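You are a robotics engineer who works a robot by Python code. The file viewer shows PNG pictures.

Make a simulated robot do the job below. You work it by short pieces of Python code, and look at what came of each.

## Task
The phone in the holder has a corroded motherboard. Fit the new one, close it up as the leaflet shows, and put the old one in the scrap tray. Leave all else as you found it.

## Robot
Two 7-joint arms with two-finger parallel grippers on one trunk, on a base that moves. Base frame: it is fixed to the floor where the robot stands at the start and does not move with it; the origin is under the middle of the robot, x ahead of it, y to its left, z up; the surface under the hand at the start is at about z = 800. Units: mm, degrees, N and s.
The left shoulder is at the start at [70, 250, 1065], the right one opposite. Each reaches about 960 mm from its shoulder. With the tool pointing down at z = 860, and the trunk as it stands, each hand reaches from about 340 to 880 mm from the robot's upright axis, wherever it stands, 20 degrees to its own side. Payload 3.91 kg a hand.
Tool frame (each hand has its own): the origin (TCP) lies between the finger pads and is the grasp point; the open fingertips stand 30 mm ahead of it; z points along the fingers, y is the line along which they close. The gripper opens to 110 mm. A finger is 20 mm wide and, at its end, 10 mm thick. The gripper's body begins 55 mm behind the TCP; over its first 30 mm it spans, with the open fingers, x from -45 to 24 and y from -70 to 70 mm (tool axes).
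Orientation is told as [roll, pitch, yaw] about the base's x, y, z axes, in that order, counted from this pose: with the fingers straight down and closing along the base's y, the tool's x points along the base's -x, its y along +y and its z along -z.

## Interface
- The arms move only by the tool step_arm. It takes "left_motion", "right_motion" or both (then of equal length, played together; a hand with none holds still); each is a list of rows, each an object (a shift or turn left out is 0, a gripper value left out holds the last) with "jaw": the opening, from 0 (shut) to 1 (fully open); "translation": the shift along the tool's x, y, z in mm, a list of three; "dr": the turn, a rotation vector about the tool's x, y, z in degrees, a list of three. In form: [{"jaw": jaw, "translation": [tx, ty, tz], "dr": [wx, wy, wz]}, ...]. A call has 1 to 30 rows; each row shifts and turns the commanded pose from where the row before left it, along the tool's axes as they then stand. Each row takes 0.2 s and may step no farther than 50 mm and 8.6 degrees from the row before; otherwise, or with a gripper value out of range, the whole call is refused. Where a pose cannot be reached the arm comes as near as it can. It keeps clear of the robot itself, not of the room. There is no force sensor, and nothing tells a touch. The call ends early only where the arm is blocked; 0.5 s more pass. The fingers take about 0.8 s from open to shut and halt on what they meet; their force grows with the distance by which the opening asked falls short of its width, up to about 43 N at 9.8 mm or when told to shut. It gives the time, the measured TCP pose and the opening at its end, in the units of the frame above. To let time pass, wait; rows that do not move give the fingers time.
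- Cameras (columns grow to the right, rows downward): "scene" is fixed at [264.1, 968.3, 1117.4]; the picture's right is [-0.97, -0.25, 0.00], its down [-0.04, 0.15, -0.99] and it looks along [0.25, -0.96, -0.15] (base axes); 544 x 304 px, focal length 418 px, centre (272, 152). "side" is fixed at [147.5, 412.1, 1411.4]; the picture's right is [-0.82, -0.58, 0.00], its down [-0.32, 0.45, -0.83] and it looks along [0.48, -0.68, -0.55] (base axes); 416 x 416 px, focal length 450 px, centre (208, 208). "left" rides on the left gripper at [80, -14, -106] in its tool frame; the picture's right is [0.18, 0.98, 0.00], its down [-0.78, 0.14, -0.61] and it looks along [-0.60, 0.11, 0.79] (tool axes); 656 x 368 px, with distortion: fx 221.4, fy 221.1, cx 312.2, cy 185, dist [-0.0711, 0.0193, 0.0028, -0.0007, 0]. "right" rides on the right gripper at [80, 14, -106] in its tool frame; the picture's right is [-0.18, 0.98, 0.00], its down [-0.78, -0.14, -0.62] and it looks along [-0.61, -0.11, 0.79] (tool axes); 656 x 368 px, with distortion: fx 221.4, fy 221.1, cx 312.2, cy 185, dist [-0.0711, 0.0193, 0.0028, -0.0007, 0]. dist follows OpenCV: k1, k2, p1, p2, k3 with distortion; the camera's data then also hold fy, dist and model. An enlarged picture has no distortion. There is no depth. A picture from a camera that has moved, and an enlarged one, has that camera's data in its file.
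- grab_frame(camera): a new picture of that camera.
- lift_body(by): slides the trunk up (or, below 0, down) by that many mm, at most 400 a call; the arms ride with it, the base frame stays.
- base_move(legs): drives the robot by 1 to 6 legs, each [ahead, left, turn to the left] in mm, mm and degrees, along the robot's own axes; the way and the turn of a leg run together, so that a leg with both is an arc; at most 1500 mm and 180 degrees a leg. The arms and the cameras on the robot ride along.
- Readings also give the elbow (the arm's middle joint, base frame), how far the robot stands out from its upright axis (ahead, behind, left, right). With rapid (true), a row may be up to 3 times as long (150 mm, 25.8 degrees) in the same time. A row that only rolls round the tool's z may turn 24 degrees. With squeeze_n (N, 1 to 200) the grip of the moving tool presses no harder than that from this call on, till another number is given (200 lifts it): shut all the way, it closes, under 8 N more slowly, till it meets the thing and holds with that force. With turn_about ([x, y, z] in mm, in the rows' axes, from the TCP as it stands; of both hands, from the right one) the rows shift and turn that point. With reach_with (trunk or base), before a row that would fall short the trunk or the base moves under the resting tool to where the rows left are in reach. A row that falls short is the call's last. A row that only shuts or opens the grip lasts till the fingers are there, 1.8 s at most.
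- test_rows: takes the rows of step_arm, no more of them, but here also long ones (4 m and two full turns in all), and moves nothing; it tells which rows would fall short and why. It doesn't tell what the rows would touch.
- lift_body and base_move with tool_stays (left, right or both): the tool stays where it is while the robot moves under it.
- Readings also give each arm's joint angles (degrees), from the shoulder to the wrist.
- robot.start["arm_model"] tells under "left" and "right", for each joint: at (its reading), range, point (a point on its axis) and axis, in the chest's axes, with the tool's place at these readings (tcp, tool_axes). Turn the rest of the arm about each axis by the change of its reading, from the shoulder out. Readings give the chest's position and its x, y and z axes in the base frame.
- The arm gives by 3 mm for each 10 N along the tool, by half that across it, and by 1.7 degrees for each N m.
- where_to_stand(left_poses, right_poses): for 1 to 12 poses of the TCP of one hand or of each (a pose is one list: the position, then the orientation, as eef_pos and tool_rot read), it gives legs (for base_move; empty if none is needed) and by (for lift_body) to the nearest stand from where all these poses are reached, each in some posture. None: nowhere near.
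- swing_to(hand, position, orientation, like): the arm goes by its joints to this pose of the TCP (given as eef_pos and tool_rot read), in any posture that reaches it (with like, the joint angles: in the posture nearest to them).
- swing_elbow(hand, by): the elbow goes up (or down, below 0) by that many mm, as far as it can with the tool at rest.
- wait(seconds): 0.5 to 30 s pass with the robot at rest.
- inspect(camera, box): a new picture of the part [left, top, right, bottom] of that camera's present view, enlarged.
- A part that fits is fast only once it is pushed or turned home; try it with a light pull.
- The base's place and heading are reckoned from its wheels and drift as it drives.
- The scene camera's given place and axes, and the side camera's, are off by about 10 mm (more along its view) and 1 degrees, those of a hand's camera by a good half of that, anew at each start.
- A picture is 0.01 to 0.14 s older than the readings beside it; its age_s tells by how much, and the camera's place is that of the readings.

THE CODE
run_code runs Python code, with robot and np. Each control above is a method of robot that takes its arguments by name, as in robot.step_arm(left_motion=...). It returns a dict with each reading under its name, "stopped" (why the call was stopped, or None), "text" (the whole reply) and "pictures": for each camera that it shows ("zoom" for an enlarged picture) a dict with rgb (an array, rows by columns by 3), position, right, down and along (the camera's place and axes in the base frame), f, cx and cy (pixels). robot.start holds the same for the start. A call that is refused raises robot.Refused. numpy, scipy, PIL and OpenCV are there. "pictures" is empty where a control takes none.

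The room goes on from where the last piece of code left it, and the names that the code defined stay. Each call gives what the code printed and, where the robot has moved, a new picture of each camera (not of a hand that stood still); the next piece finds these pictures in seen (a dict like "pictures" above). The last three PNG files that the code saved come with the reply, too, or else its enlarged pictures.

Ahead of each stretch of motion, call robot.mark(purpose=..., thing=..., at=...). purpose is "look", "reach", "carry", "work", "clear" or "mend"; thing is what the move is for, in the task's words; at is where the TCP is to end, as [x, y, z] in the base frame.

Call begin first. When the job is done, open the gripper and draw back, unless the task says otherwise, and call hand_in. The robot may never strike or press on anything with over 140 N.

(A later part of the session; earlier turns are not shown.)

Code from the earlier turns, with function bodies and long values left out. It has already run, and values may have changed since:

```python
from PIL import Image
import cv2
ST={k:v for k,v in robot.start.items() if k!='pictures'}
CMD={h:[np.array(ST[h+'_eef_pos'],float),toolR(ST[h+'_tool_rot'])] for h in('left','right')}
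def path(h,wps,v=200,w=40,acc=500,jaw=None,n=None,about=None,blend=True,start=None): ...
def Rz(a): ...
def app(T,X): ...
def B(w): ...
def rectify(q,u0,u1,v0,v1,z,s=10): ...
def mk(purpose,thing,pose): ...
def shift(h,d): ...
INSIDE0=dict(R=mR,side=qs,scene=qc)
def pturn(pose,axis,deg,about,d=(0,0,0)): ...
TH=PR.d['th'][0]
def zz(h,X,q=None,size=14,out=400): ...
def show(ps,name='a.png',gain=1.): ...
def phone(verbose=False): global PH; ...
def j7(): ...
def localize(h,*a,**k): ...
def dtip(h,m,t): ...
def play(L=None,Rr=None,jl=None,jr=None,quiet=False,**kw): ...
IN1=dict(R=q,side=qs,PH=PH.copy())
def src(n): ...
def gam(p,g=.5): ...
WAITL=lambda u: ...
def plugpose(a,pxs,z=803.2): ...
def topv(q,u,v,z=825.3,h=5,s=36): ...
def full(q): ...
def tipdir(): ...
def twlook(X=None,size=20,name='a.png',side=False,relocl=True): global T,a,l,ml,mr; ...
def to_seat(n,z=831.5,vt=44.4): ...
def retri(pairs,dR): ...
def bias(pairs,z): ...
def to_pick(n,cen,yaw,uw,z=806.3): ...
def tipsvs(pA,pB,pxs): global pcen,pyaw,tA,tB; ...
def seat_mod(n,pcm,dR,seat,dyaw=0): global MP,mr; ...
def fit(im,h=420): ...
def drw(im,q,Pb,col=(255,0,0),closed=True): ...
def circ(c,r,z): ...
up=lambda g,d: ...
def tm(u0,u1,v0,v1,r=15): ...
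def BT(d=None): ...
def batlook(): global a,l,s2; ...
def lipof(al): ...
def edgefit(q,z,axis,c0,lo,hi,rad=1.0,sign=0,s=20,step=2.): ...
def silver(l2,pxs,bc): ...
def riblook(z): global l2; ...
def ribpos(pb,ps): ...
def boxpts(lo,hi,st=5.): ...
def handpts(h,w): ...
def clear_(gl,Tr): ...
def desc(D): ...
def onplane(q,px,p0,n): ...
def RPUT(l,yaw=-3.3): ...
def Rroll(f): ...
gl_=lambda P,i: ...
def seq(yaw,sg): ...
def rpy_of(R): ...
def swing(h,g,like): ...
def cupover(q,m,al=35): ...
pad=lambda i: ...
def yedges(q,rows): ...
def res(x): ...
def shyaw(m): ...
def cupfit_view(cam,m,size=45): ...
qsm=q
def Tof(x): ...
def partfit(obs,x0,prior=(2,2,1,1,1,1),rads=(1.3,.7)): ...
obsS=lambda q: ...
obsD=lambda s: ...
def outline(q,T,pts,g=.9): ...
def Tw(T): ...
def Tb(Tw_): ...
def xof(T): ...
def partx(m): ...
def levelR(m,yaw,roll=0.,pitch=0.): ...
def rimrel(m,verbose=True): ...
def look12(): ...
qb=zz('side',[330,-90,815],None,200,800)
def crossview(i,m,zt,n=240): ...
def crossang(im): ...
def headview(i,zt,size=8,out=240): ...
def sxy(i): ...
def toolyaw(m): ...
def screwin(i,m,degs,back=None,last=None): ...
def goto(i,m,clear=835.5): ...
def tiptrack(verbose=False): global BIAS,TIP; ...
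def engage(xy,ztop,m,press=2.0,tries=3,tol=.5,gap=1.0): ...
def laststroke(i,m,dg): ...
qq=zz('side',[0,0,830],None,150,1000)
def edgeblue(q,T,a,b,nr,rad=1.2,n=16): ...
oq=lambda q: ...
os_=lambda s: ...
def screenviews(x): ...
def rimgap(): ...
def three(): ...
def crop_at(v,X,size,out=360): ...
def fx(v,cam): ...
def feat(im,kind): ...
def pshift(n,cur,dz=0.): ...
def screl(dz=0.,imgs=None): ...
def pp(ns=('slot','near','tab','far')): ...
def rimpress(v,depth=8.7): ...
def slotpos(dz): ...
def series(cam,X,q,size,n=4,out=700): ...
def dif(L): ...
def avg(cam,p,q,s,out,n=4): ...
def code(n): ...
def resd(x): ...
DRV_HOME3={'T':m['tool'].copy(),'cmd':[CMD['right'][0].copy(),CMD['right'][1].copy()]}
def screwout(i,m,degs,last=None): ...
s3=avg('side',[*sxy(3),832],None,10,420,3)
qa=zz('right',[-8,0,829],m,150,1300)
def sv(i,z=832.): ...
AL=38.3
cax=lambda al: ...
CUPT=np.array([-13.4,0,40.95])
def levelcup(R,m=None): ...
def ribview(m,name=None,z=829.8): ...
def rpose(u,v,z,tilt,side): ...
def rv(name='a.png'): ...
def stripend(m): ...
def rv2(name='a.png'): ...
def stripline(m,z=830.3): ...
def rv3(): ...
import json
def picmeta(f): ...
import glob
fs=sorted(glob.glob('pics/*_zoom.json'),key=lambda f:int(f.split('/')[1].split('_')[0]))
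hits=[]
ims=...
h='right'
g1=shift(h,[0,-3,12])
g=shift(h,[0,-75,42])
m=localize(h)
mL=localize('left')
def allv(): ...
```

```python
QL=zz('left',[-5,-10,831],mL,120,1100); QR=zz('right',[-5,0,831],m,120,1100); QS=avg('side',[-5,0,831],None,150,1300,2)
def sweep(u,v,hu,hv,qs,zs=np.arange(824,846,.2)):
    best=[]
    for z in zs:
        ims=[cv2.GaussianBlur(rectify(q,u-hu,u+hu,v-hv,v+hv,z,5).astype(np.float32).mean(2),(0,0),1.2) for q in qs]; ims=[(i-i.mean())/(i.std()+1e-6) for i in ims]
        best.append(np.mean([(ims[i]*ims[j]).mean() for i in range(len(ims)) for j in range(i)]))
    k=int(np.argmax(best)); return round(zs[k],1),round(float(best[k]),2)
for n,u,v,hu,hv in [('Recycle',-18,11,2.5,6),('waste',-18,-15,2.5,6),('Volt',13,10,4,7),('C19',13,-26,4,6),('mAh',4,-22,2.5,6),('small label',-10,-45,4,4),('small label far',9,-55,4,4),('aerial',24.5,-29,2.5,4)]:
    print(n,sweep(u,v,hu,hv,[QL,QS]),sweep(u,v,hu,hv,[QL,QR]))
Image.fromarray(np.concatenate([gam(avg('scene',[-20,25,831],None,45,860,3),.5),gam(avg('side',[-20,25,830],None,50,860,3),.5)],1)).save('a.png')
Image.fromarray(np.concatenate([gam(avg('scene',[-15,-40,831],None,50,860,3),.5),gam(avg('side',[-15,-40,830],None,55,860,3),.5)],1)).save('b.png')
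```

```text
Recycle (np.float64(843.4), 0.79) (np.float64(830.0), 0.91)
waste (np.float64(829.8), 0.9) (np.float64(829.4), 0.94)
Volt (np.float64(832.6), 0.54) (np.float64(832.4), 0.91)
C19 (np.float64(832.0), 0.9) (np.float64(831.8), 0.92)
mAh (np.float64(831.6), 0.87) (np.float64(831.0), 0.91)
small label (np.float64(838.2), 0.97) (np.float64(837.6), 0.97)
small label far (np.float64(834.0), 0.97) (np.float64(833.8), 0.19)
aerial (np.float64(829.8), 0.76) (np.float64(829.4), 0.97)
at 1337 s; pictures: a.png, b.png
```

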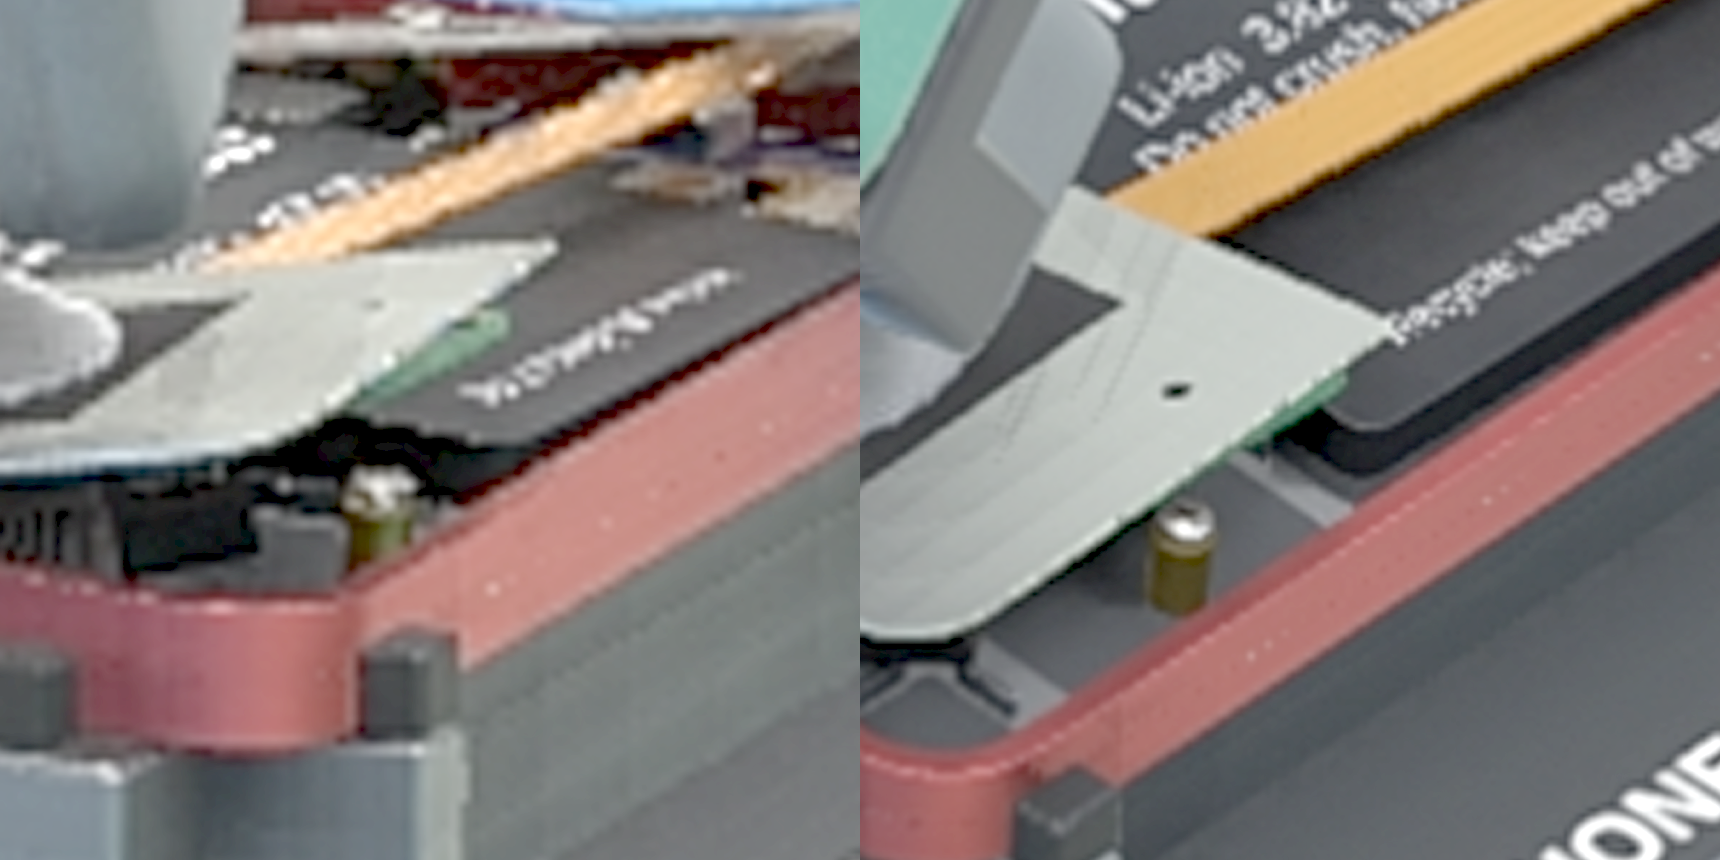

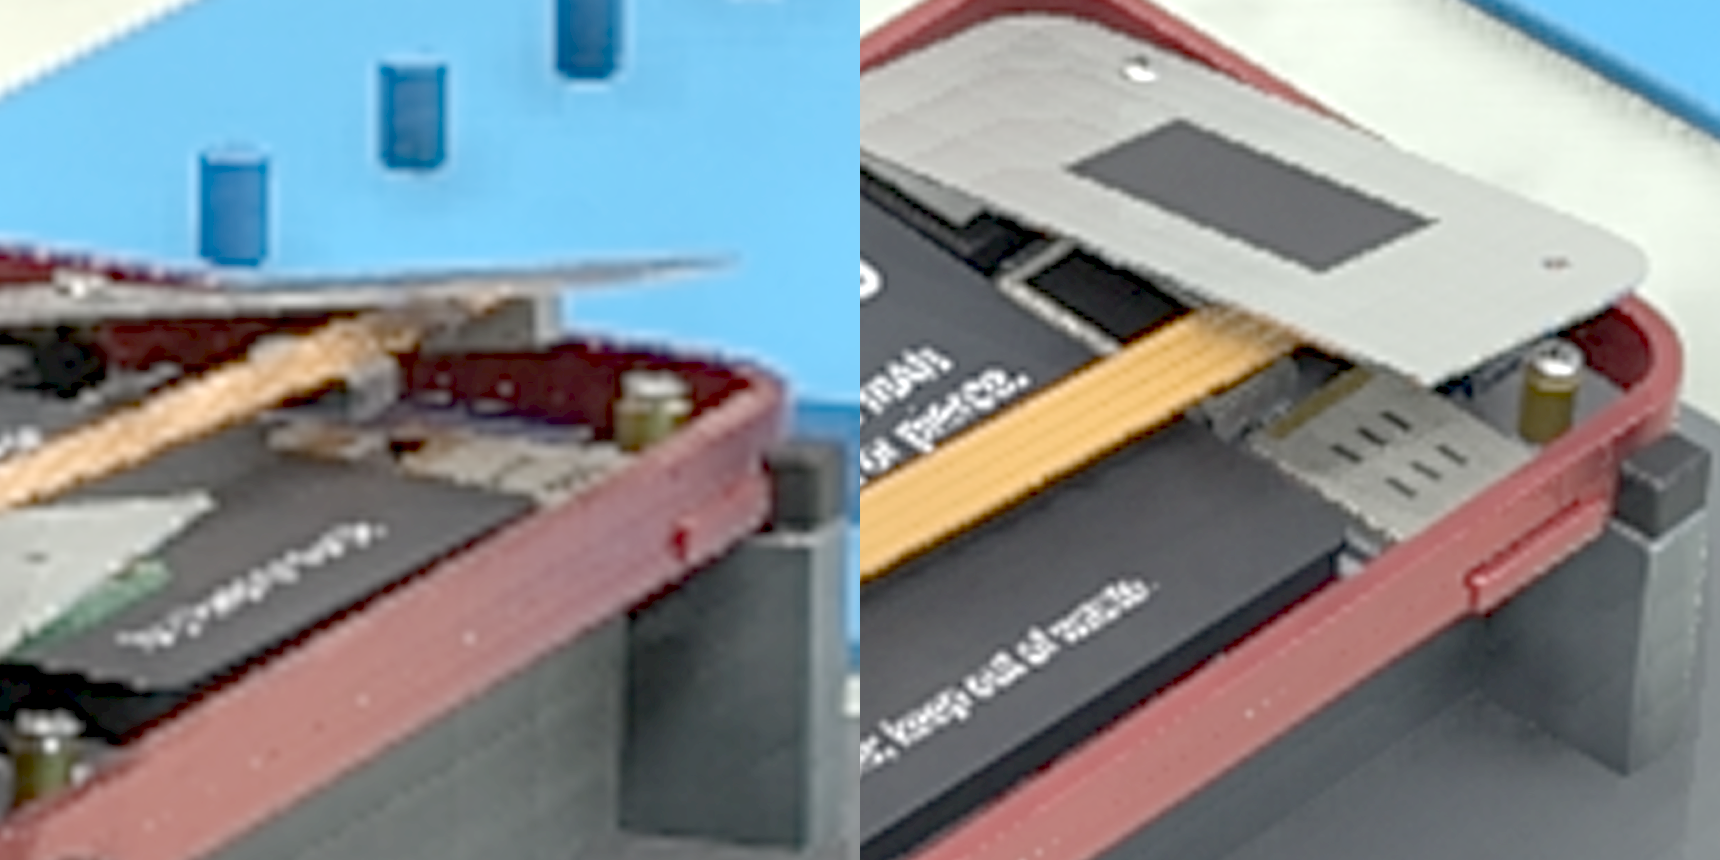

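```python
for n,u,v,hu,hv in [('waste',-18,-15,2.5,6),('Volt',13,10,4,7),('C19',13,-26,4,6),('aerial',24.5,-29,2.5,4)]:
    print(n,sweep(u,v,hu,hv,[qq,qa],np.arange(822,838,.2)))
print(IN1.keys(), INSIDE0.keys())
o=INSIDE0['side2']; cand=[k for k,v in globals().items() if isinstance(v,dict) and 'rgb' in v and np.linalg.norm(np.array(v['position'])-QS['position'])<3 and v['rgb'].shape[0]>=600]
print(cand)
ims=[gam(crop_at(k,[5,-40,828],70,560),.6) for k in (qq,QS)]+[gam(crop_at(k,[5,-40,828],70,560),.6) for k in (s3 if False else IN1['side'],)]
Image.fromarray(np.concatenate(ims,1)).save('a.png')
Image.fromarray(gam(zz('left',[5,-35,829],mL,70,900),.55)).save('b.png')
```

```text
waste (np.float64(828.6), 0.96)
Volt (np.float64(828.6), 0.96)
C19 (np.float64(828.6), 0.94)
aerial (np.float64(827.0), 0.94)
dict_keys(['R', 'side', 'PH', 'L', 'PHL']) dict_keys(['R', 'side', 'scene', 'side2'])
['a', 'sr', 'o', 'qs', 'qs0', 's1', 'sfull', 'd2', 'psd', 'hs', 'sd', 'sd2', 'sdh', 'sb', 'now', 'cs', 'qsm', 'qb', 'qq', 'F0s', 'o2', 'now2', 'old2', 'oo', 'nn', 'n2', 'QS']
at 1337 s; pictures: a.png, b.png
```

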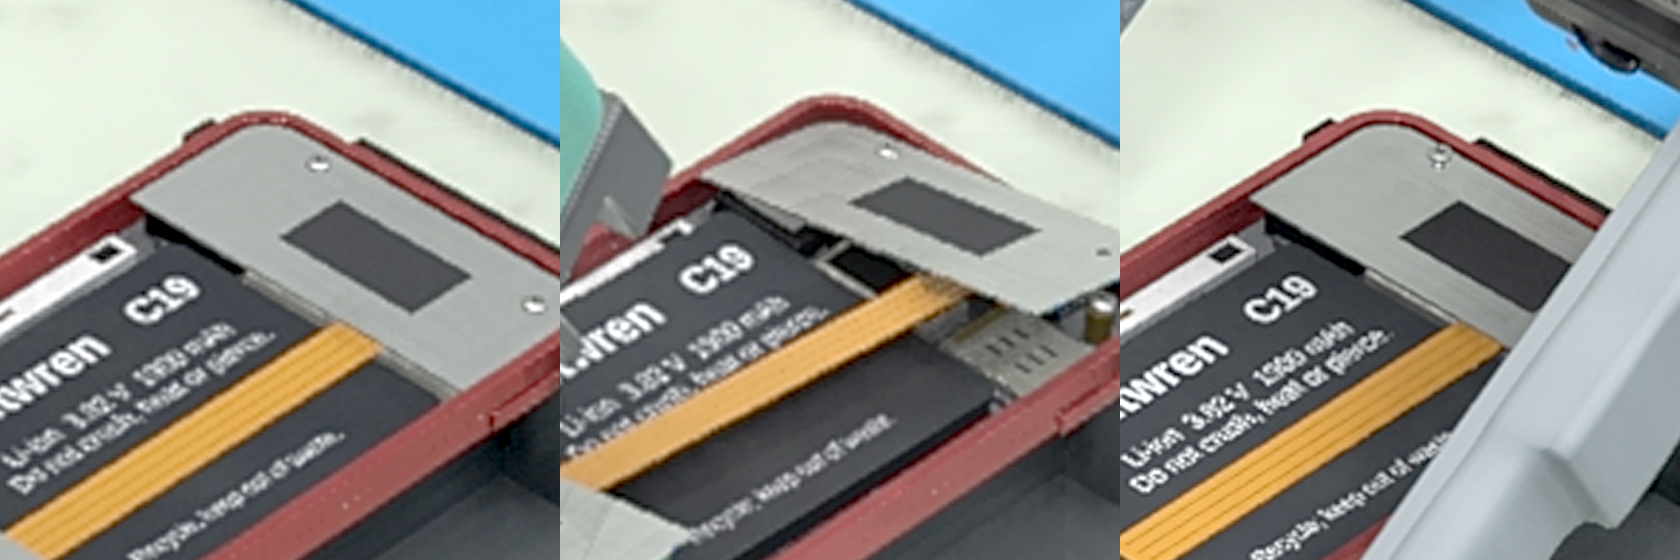

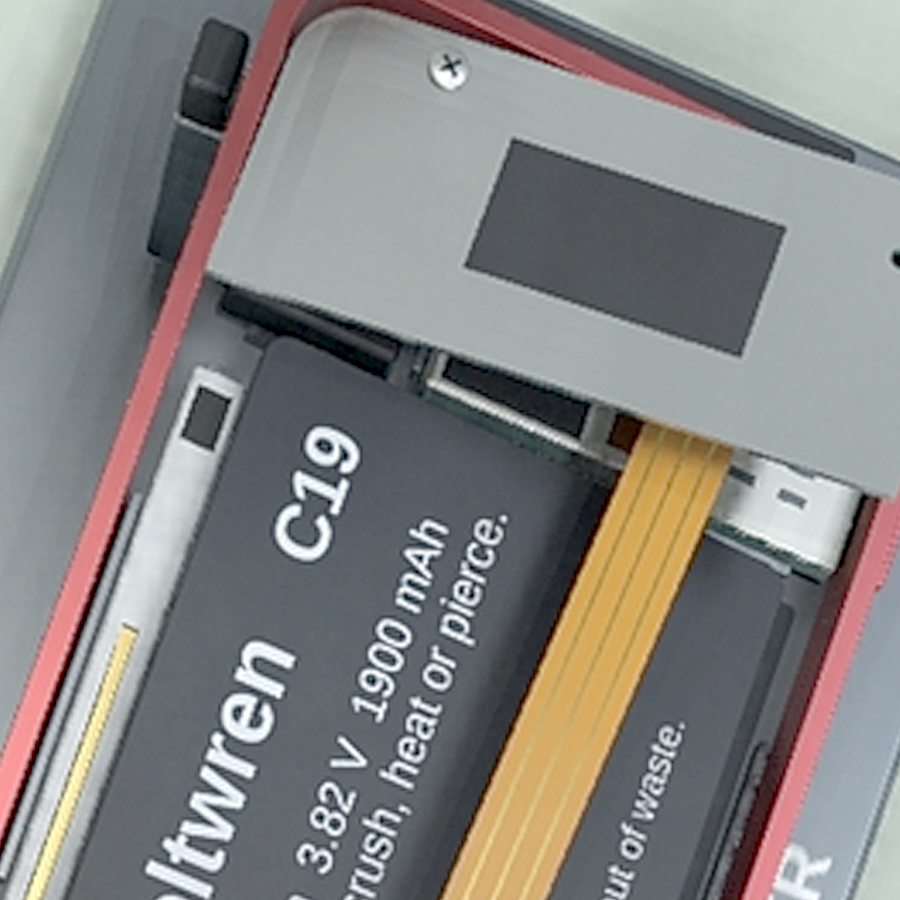

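```python
a=avg('right',[8,25,831],m,34,850,4); b=avg('left',[8,25,831],mL,30,850,3)
Image.fromarray(np.concatenate([gam(a,.45),gam(b,.5)],1)).save('a.png')
c=avg('side',[-5,58,830],None,50,850,3); d=avg('scene',[0,60,831],None,62,850,4)
Image.fromarray(np.concatenate([gam(c,.45),gam(d,.45)],1)).save('b.png')
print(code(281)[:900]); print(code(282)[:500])
```

```text
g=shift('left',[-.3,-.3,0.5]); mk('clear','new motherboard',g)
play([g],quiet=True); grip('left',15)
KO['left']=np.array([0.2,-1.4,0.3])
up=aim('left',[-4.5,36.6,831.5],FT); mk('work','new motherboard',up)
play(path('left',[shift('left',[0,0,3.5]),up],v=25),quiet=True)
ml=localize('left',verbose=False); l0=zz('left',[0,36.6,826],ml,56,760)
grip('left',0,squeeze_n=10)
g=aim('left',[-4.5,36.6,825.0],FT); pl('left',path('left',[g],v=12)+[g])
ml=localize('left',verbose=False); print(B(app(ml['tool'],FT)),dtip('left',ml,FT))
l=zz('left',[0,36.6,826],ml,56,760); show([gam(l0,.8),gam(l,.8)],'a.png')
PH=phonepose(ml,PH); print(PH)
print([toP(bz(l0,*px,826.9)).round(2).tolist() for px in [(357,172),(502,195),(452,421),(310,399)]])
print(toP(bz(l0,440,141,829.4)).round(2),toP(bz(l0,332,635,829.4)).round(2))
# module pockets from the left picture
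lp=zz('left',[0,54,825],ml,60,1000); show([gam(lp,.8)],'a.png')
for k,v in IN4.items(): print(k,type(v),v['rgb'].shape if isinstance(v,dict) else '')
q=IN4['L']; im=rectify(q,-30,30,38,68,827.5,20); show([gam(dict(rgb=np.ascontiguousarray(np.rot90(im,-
at 1337 s; pictures: a.png, b.png
```

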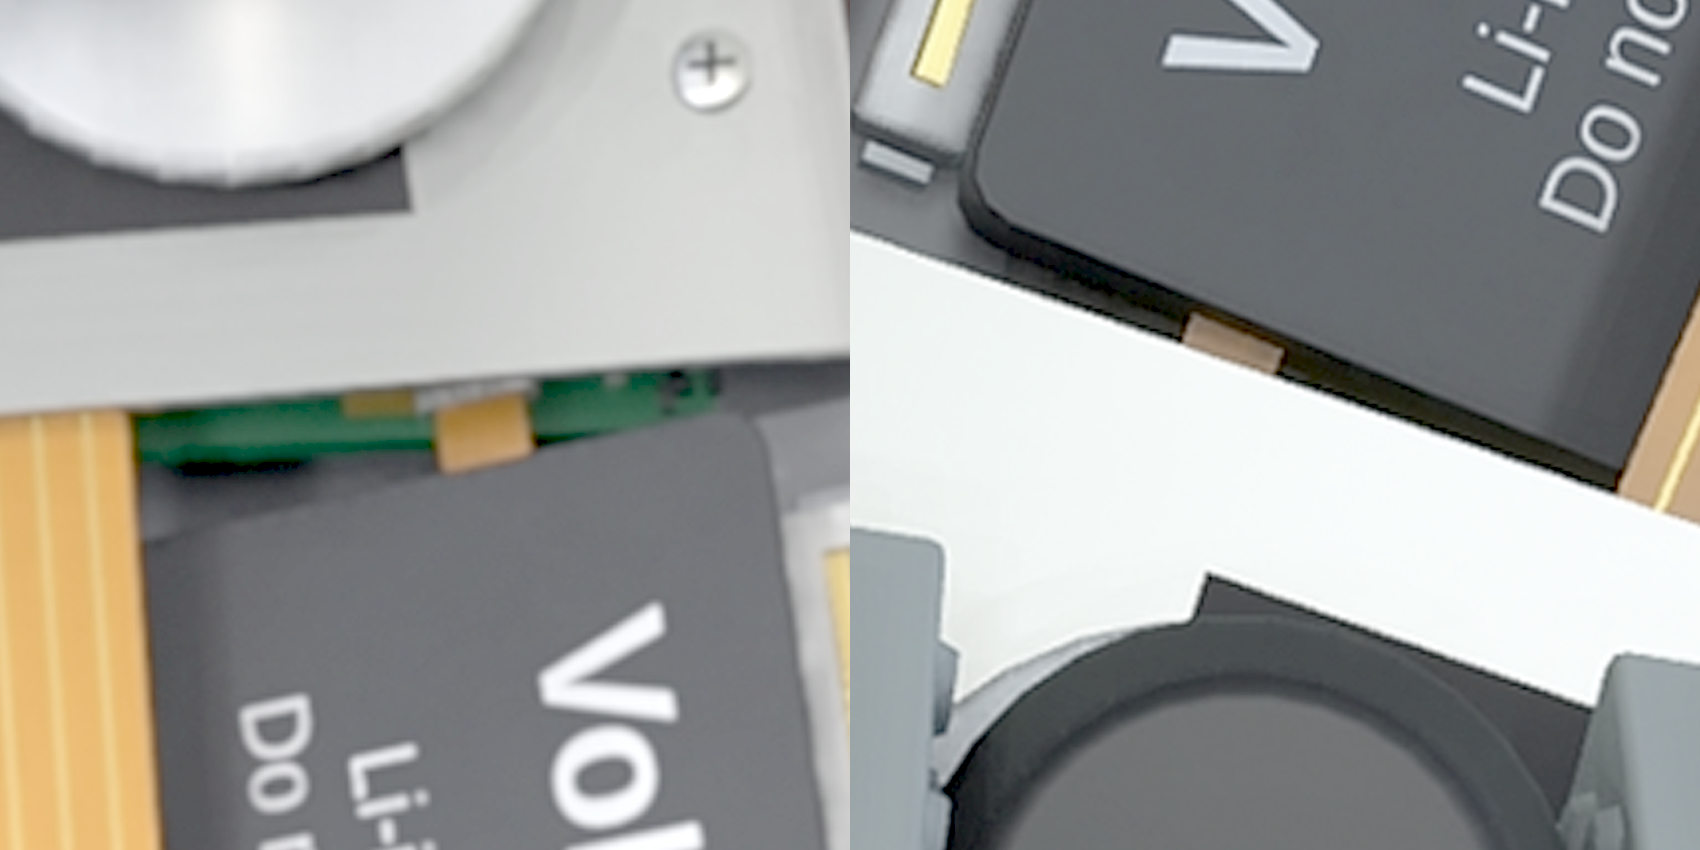

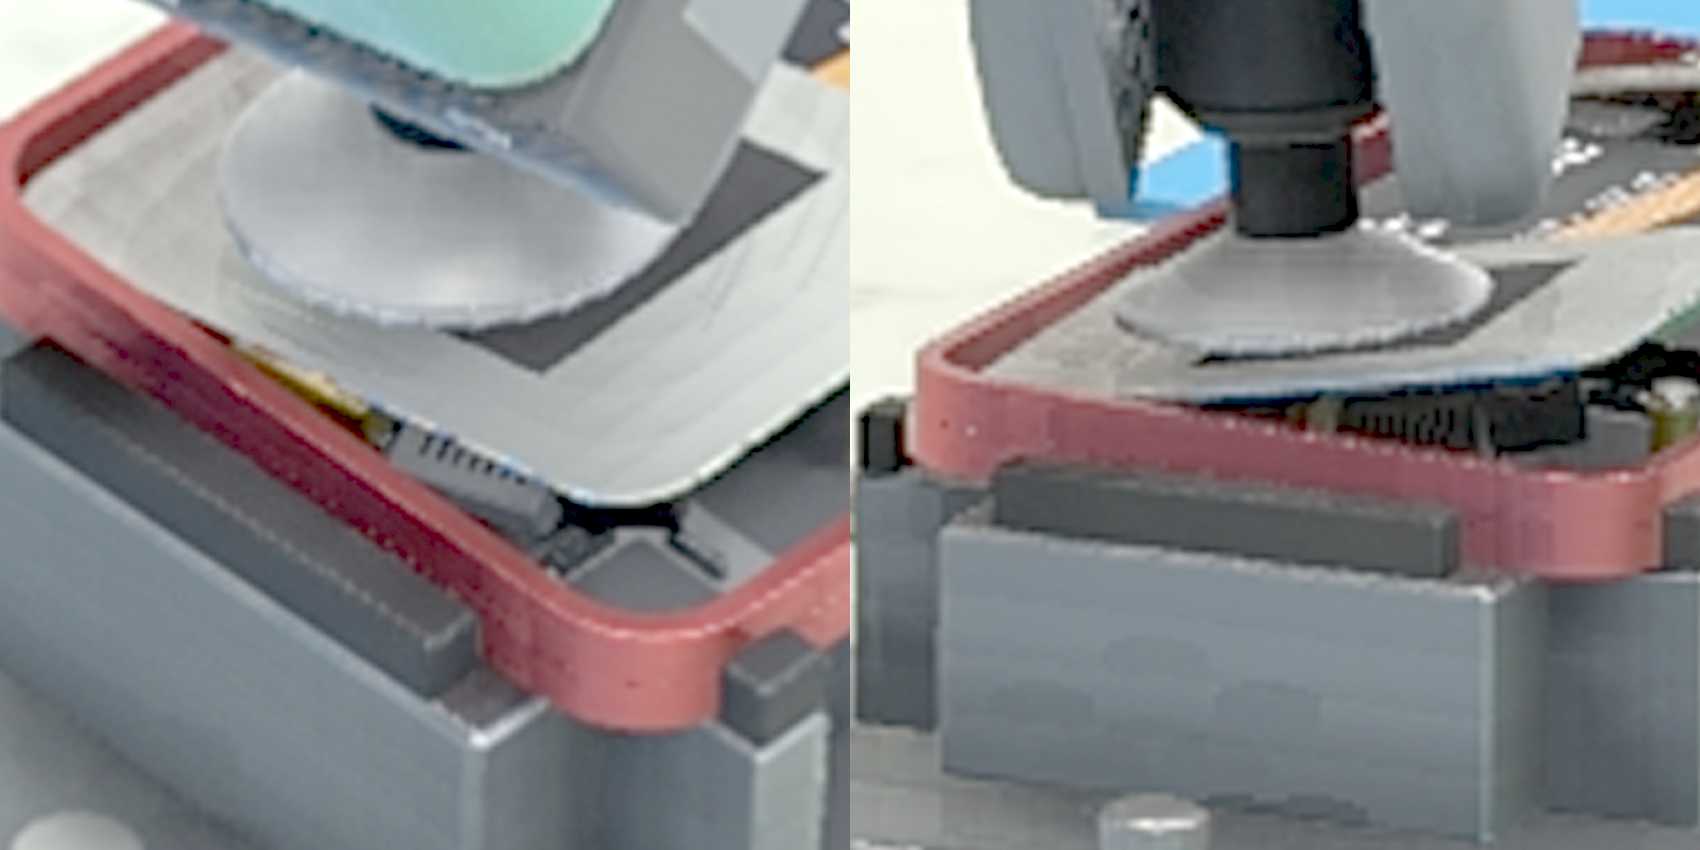

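```python
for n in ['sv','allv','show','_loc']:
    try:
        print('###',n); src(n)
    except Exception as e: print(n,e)
q1=avg('right',[0,5,830],m,110,900,3); q2=avg('side',[0,5,830],None,130,700,3); q3=avg('scene',[0,5,830],None,130,700,3); q4=avg('left',[0,20,830],mL,110,900,3)
from PIL import Image
Image.fromarray(np.hstack([gam(q1,.8),gam(q4,.8)])).save('a.png'); Image.fromarray(np.hstack([gam(q2,.8),gam(q3,.8)])).save('b.png')
```

```text
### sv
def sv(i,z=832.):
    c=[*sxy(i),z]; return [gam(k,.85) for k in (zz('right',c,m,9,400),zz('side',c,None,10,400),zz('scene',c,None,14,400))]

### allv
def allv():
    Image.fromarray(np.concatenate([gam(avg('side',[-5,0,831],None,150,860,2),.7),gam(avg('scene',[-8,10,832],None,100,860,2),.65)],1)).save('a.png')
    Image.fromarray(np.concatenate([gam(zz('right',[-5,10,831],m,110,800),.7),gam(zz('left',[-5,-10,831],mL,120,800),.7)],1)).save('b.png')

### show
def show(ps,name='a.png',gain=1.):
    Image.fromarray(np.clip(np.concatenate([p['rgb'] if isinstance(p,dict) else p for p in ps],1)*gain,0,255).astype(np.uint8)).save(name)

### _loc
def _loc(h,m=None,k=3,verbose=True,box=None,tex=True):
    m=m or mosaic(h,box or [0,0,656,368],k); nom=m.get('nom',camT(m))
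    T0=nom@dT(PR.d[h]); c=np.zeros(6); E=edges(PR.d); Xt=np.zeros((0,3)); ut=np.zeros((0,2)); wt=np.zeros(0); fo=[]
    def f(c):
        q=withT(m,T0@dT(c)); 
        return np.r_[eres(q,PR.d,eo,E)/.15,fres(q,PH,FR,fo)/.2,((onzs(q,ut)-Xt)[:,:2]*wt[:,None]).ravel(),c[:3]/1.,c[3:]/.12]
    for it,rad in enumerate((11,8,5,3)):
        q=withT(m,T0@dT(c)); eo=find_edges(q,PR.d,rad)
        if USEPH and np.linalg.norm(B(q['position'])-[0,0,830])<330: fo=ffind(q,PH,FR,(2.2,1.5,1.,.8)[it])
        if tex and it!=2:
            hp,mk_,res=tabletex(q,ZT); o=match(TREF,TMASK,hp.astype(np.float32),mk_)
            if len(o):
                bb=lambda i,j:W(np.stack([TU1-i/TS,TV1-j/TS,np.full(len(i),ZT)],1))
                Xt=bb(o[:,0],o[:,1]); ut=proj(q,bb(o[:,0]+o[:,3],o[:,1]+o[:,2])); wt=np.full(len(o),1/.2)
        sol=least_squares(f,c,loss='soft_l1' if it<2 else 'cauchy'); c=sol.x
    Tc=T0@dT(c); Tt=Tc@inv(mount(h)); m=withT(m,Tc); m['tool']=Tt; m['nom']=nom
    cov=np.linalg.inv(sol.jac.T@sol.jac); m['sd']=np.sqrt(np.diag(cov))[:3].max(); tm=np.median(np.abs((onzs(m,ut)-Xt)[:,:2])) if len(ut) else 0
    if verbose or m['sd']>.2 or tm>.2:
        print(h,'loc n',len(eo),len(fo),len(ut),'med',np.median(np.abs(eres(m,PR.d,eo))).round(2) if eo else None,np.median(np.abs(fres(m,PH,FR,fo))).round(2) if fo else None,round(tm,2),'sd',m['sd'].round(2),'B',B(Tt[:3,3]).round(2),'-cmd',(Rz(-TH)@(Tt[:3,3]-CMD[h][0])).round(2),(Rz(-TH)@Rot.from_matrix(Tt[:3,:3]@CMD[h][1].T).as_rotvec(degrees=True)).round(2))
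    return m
at 1337 s; pictures: a.png, b.png
```

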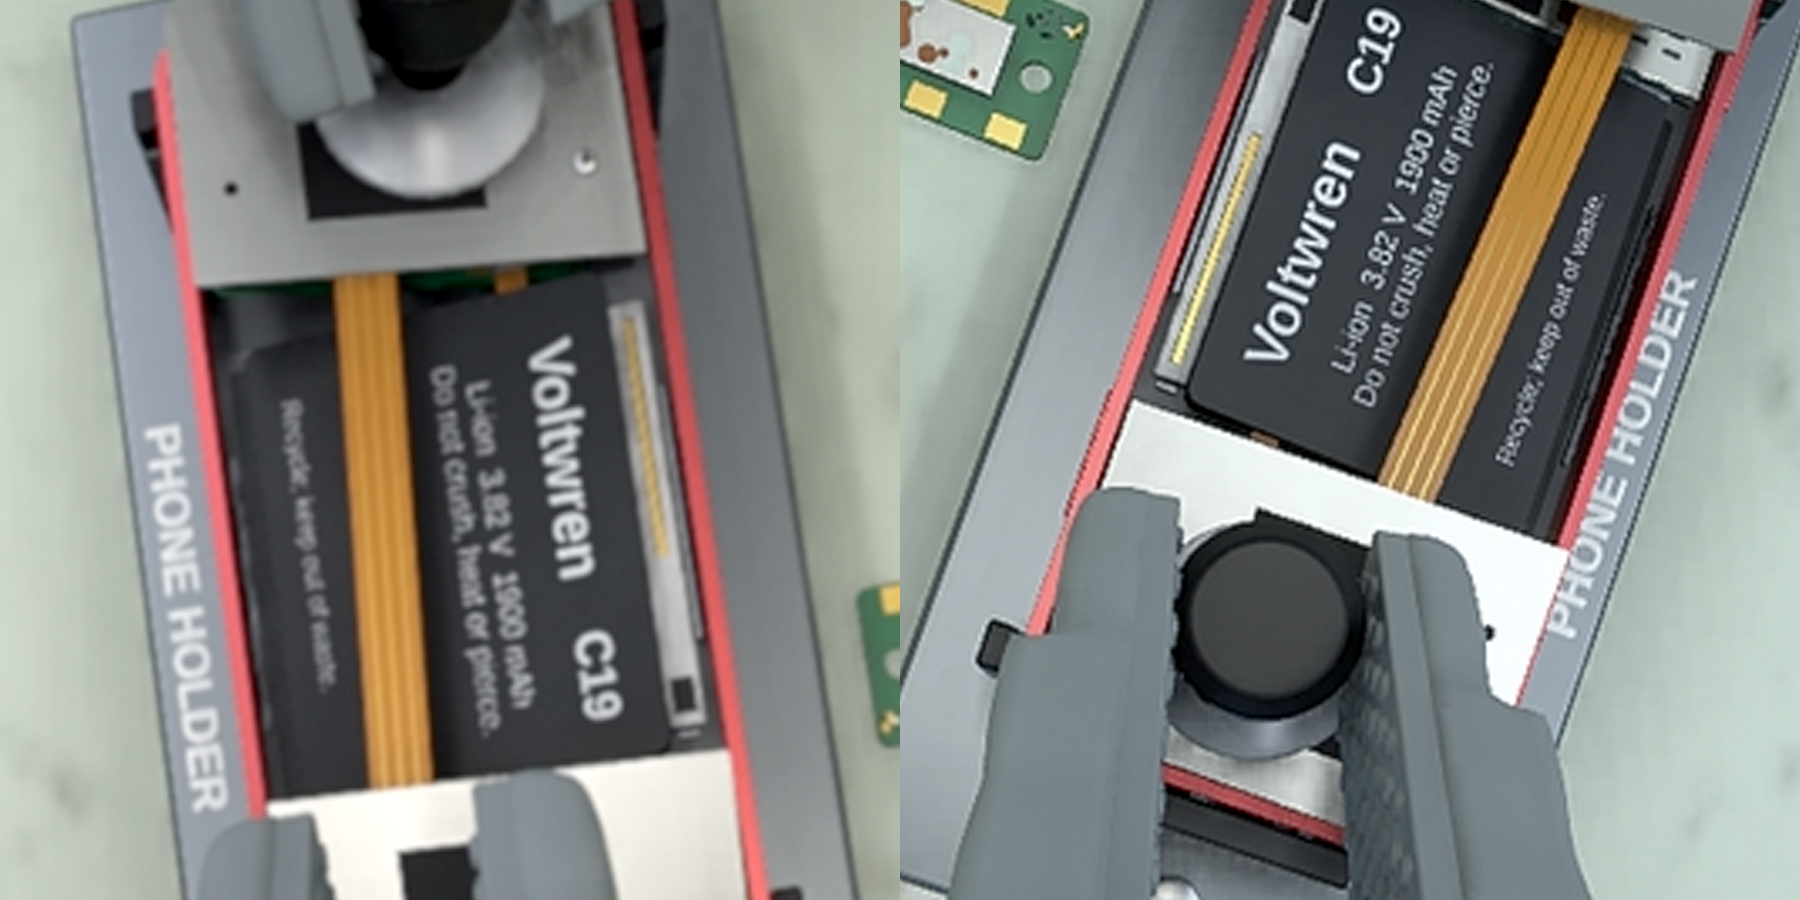

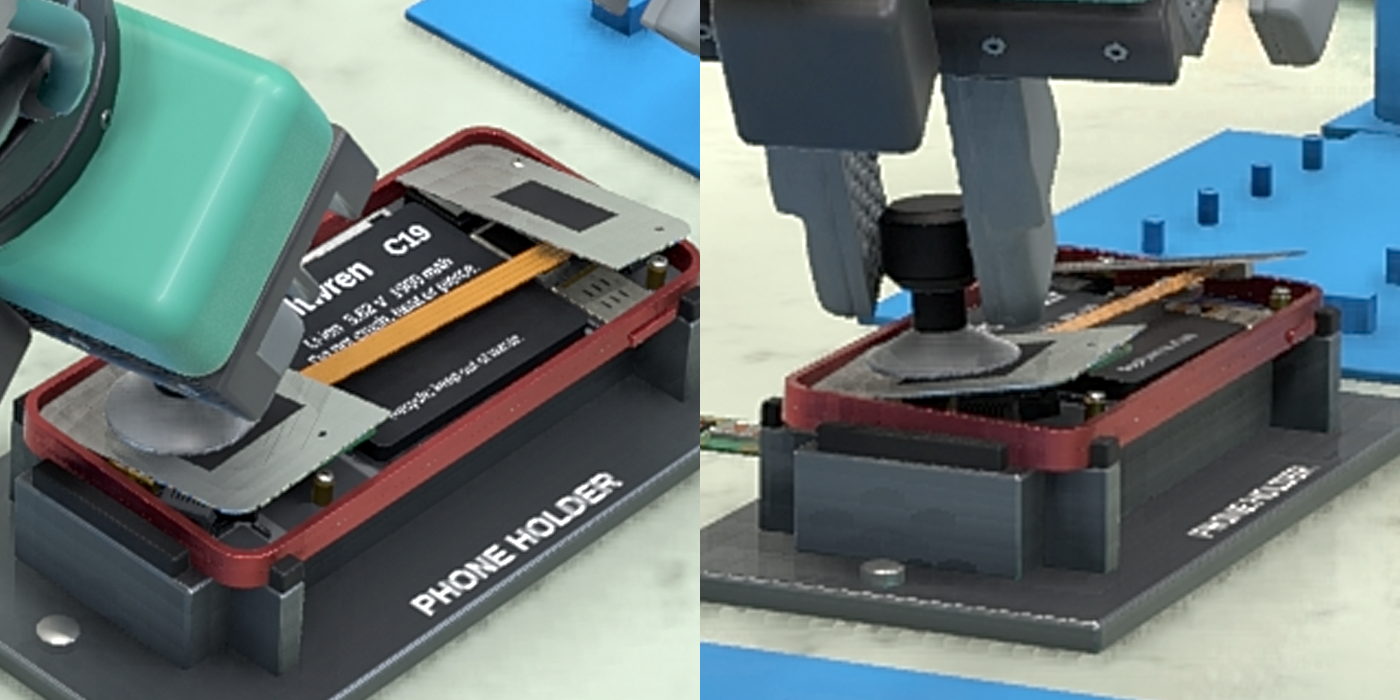

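```python
mL=localize('left'); cb=B(app(mL['tool'],CUPT)); print(cb.round(2),(Rz(-TH)@mL['tool'][:3,:3]@cax(AL)*57.3).round(1), (Rz(-TH)@CMD['left'][1]@cax(AL)*57.3).round(1))
ims=[cupover(zz(c,cb+[0,0,14],q,60,520),mL,AL) for c,q in(('left',mL),('right',m),('scene',None))]
Image.fromarray(np.concatenate(ims,1)).save('a.png')
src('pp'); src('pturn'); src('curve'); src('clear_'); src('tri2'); pp(('near','tab'))
print(B(CMD['left'][0]).round(1),ST['left_width'])
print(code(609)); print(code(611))
```

```text
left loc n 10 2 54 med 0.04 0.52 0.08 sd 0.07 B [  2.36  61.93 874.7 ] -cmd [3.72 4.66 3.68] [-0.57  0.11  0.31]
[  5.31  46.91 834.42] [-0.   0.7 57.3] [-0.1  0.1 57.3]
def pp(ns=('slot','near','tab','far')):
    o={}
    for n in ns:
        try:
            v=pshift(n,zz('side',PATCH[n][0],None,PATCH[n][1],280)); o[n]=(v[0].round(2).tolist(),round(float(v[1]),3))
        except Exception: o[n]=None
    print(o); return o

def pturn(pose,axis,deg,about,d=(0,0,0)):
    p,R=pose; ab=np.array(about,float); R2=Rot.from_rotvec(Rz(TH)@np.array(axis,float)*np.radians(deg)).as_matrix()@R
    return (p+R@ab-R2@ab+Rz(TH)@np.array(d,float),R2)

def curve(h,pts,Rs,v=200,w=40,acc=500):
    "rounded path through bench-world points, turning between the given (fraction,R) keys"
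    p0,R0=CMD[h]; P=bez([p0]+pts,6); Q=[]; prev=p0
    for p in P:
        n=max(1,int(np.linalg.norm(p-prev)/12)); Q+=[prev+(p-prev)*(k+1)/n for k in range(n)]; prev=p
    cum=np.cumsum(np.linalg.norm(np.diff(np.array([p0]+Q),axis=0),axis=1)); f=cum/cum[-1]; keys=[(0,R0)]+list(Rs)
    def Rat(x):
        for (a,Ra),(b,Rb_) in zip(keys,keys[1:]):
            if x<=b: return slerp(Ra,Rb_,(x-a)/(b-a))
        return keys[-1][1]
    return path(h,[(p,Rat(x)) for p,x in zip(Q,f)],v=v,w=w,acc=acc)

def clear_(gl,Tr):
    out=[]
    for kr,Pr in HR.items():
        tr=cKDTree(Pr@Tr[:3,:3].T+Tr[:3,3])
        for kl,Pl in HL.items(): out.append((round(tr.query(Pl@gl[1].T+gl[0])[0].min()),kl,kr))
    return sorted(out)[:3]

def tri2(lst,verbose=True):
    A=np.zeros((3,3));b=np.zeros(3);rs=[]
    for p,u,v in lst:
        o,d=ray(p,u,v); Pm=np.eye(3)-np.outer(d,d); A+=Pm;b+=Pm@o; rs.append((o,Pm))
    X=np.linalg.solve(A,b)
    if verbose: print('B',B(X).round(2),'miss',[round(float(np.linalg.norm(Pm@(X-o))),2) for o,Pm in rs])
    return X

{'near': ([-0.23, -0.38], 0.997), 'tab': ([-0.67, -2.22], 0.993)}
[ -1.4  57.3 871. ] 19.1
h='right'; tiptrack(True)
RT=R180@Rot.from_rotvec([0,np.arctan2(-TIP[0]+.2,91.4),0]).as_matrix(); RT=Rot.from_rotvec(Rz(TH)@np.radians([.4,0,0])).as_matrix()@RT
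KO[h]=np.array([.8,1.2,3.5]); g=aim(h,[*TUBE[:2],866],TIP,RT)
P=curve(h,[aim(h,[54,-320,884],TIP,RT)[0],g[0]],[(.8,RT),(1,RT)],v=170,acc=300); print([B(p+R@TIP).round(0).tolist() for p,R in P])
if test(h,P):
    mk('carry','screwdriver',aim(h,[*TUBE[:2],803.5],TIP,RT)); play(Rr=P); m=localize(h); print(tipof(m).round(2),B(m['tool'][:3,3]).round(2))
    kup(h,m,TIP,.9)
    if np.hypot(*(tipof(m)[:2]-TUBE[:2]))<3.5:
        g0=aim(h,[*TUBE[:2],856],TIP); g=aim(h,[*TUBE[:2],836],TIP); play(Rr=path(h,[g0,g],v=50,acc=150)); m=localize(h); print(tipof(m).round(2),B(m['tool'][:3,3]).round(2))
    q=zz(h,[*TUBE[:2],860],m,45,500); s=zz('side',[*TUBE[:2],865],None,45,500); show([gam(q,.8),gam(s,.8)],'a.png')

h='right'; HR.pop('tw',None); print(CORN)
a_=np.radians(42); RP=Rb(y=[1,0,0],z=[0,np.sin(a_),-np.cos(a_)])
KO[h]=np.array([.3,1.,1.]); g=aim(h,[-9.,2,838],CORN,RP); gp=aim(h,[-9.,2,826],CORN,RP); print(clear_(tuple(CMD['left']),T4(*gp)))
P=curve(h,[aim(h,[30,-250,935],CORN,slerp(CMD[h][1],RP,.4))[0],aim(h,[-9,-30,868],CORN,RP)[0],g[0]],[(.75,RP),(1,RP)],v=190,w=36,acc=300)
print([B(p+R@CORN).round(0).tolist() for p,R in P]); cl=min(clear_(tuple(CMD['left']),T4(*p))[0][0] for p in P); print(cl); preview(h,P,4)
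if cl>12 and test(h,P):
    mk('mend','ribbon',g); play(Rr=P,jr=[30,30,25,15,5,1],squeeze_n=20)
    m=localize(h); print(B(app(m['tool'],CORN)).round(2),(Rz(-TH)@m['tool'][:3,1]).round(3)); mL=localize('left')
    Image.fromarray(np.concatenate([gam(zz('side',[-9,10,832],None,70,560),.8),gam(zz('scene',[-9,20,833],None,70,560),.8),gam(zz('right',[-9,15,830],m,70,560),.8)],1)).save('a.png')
at 1337 s; pictures: a.png
```

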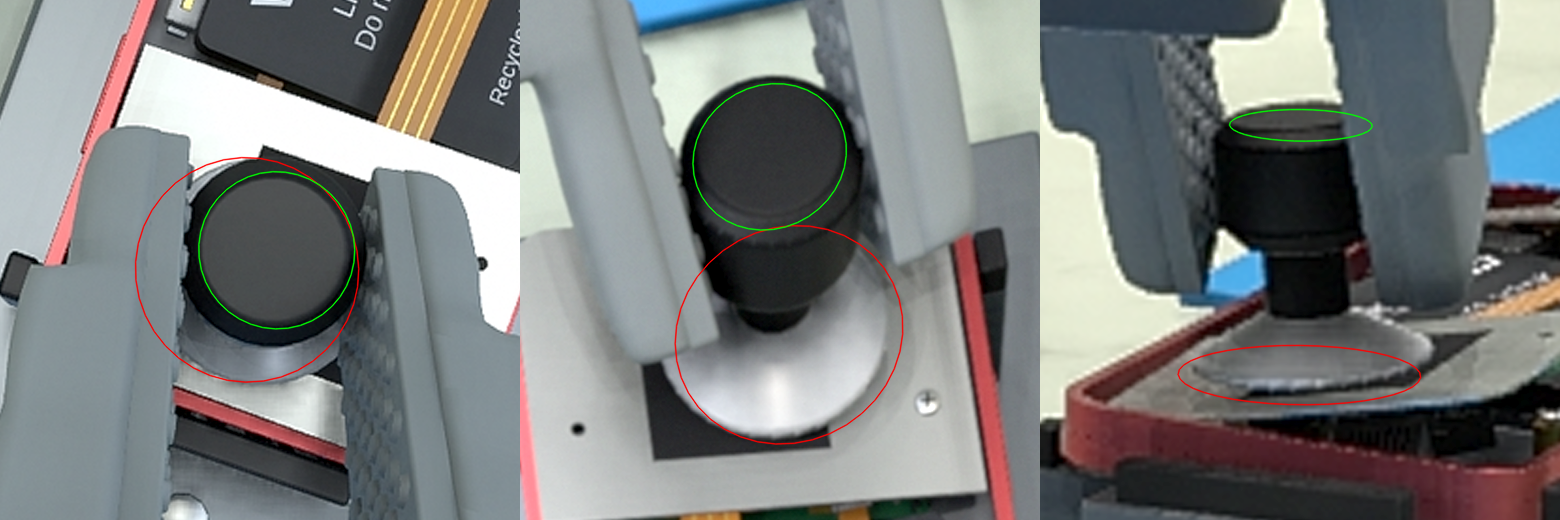

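```python
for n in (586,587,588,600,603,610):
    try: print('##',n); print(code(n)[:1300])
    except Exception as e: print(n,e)
print(B(DRV_HOME3['T'][:3,3]).round(2),B(DRV_HOME3['cmd'][0]).round(2))
```

```text
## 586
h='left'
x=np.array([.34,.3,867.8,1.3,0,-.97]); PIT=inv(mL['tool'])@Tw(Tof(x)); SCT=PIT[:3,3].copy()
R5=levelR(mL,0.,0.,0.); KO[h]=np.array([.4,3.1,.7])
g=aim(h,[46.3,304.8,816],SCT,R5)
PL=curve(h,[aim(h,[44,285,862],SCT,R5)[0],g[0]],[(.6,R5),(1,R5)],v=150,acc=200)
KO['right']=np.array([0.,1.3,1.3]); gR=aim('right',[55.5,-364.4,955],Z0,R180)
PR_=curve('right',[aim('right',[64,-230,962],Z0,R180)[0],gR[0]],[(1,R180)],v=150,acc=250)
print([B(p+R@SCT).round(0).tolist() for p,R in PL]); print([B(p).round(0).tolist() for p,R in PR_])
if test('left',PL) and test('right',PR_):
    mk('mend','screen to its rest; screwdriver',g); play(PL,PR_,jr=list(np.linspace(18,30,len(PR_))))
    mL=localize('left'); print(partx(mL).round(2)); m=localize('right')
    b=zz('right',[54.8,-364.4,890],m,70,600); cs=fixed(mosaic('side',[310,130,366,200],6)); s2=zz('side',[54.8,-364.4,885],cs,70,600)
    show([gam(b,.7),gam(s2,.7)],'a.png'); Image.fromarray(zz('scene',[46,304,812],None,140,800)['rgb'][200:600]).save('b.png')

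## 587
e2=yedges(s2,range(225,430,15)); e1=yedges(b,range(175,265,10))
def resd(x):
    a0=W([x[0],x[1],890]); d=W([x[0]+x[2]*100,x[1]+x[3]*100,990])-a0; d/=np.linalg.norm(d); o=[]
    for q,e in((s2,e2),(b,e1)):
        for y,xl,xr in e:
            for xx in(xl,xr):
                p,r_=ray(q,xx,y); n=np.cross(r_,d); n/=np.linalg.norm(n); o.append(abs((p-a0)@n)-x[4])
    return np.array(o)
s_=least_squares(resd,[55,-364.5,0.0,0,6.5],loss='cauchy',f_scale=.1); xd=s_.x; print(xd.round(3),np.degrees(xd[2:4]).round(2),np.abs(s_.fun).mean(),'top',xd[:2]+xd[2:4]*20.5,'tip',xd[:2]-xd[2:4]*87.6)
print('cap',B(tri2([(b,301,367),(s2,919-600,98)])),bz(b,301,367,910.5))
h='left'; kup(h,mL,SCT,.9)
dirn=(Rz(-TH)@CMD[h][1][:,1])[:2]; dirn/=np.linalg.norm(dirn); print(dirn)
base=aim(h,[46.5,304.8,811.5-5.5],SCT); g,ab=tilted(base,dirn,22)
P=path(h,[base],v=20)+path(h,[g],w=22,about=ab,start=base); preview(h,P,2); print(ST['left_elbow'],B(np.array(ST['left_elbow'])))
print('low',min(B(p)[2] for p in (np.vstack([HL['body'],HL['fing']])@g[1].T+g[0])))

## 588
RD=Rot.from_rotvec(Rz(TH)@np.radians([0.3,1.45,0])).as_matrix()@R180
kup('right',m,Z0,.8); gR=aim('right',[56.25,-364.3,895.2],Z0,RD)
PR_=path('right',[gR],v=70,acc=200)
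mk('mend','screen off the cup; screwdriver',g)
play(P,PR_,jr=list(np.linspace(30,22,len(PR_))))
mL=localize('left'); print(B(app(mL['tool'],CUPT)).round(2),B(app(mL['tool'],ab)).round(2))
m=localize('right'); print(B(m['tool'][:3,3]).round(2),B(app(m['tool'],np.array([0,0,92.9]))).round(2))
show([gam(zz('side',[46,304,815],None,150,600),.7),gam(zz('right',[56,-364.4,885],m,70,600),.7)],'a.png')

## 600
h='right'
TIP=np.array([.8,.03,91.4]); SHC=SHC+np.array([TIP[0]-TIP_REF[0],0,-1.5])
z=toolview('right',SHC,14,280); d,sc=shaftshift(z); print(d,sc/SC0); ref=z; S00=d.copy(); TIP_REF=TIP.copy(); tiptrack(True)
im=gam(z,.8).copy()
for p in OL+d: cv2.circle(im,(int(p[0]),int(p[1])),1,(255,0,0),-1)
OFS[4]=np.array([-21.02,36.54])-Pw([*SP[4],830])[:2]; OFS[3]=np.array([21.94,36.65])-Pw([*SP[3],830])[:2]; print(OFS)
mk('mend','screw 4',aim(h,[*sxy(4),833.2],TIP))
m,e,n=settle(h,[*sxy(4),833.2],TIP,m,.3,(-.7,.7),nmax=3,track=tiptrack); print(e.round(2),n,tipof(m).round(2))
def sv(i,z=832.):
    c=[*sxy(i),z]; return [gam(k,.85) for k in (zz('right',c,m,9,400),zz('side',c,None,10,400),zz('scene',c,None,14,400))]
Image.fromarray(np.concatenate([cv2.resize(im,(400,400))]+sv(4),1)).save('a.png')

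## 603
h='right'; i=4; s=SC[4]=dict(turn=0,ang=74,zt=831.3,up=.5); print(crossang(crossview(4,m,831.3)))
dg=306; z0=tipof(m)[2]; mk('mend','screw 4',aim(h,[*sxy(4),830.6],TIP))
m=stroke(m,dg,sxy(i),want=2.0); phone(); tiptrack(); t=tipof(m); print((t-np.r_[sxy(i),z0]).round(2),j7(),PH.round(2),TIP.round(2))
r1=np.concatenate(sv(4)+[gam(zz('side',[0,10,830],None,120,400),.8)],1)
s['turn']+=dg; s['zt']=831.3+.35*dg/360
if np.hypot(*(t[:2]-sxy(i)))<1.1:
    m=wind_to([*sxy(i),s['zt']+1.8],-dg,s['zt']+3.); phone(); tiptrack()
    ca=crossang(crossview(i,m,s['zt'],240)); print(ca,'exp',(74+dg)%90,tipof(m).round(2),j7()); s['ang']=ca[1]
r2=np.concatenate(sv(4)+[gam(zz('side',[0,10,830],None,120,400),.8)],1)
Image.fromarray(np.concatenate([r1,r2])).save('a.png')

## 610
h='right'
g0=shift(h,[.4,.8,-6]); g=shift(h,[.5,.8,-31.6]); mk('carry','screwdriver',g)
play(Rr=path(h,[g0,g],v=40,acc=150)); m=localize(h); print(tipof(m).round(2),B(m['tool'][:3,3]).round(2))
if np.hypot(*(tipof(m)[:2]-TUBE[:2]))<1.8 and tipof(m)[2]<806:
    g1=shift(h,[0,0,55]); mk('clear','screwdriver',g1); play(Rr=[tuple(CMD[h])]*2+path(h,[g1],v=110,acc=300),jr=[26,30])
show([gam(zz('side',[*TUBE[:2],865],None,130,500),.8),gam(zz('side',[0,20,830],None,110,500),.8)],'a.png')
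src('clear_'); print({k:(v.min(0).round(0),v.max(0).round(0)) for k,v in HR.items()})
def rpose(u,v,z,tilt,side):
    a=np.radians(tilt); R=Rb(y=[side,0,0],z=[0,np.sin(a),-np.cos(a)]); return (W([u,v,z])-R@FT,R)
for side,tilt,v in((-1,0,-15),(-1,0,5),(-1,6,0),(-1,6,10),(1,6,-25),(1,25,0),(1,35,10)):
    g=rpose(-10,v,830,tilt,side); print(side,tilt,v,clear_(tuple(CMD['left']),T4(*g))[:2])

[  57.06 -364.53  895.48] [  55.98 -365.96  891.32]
at 1337 s; pictures: none, as the robot has not moved
```

```python
h='left'
g=pturn(tuple(CMD[h]),[0,1,0],5,CUPT,[-.3,0,1.5]); mk('mend','phone back flat; let go of the suction cup',g)
P=path(h,[g],w=8,v=6,about=CUPT)
play(P+[g]*3,jl=[0]*len(P)+[22,34,44],squeeze_n=200)
mL=localize(h); m=localize('right'); pp(); phone(True)
allv()
```

```text
left t 1338.9 pos [ 506.2 -198.9  872.1] rot [6.0, 37.2, 93.1] w 43.7 err [ 0.8 -1.1 -0.5] [ 0.07  0.06 -0.17] q [88.3, 18.1, -94.0, 100.9, -88.1, 48.4, 0.3]
left loc n 8 3 35 med 0.04 0.21 0.09 sd 0.09 B [  3.52  60.64 872.22] -cmd [ 1.68  3.31 -0.41] [0.05 0.11 0.28]
right loc n 4 4 109 med 0.34 0.22 0.09 sd 0.13 B [ -9.25 -79.18 903.45] -cmd [0.51 1.19 1.62] [-0.21 -0.21  0.31]
{'slot': None, 'near': ([0.29, -0.07], 0.997), 'tab': ([-0.6, -0.61], 0.99), 'far': ([1.94, 0.25], 0.849)}
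 phone [ 0.31 -0.63 -0.34] [('of', 16, np.float64(-0.1)), ('or', 30, np.float64(-0.01)), ('in', 28, np.float64(0.03)), ('il', 24, np.float64(0.04))]
at 1339 s; pictures: scene, left, side, a.png, b.png
```

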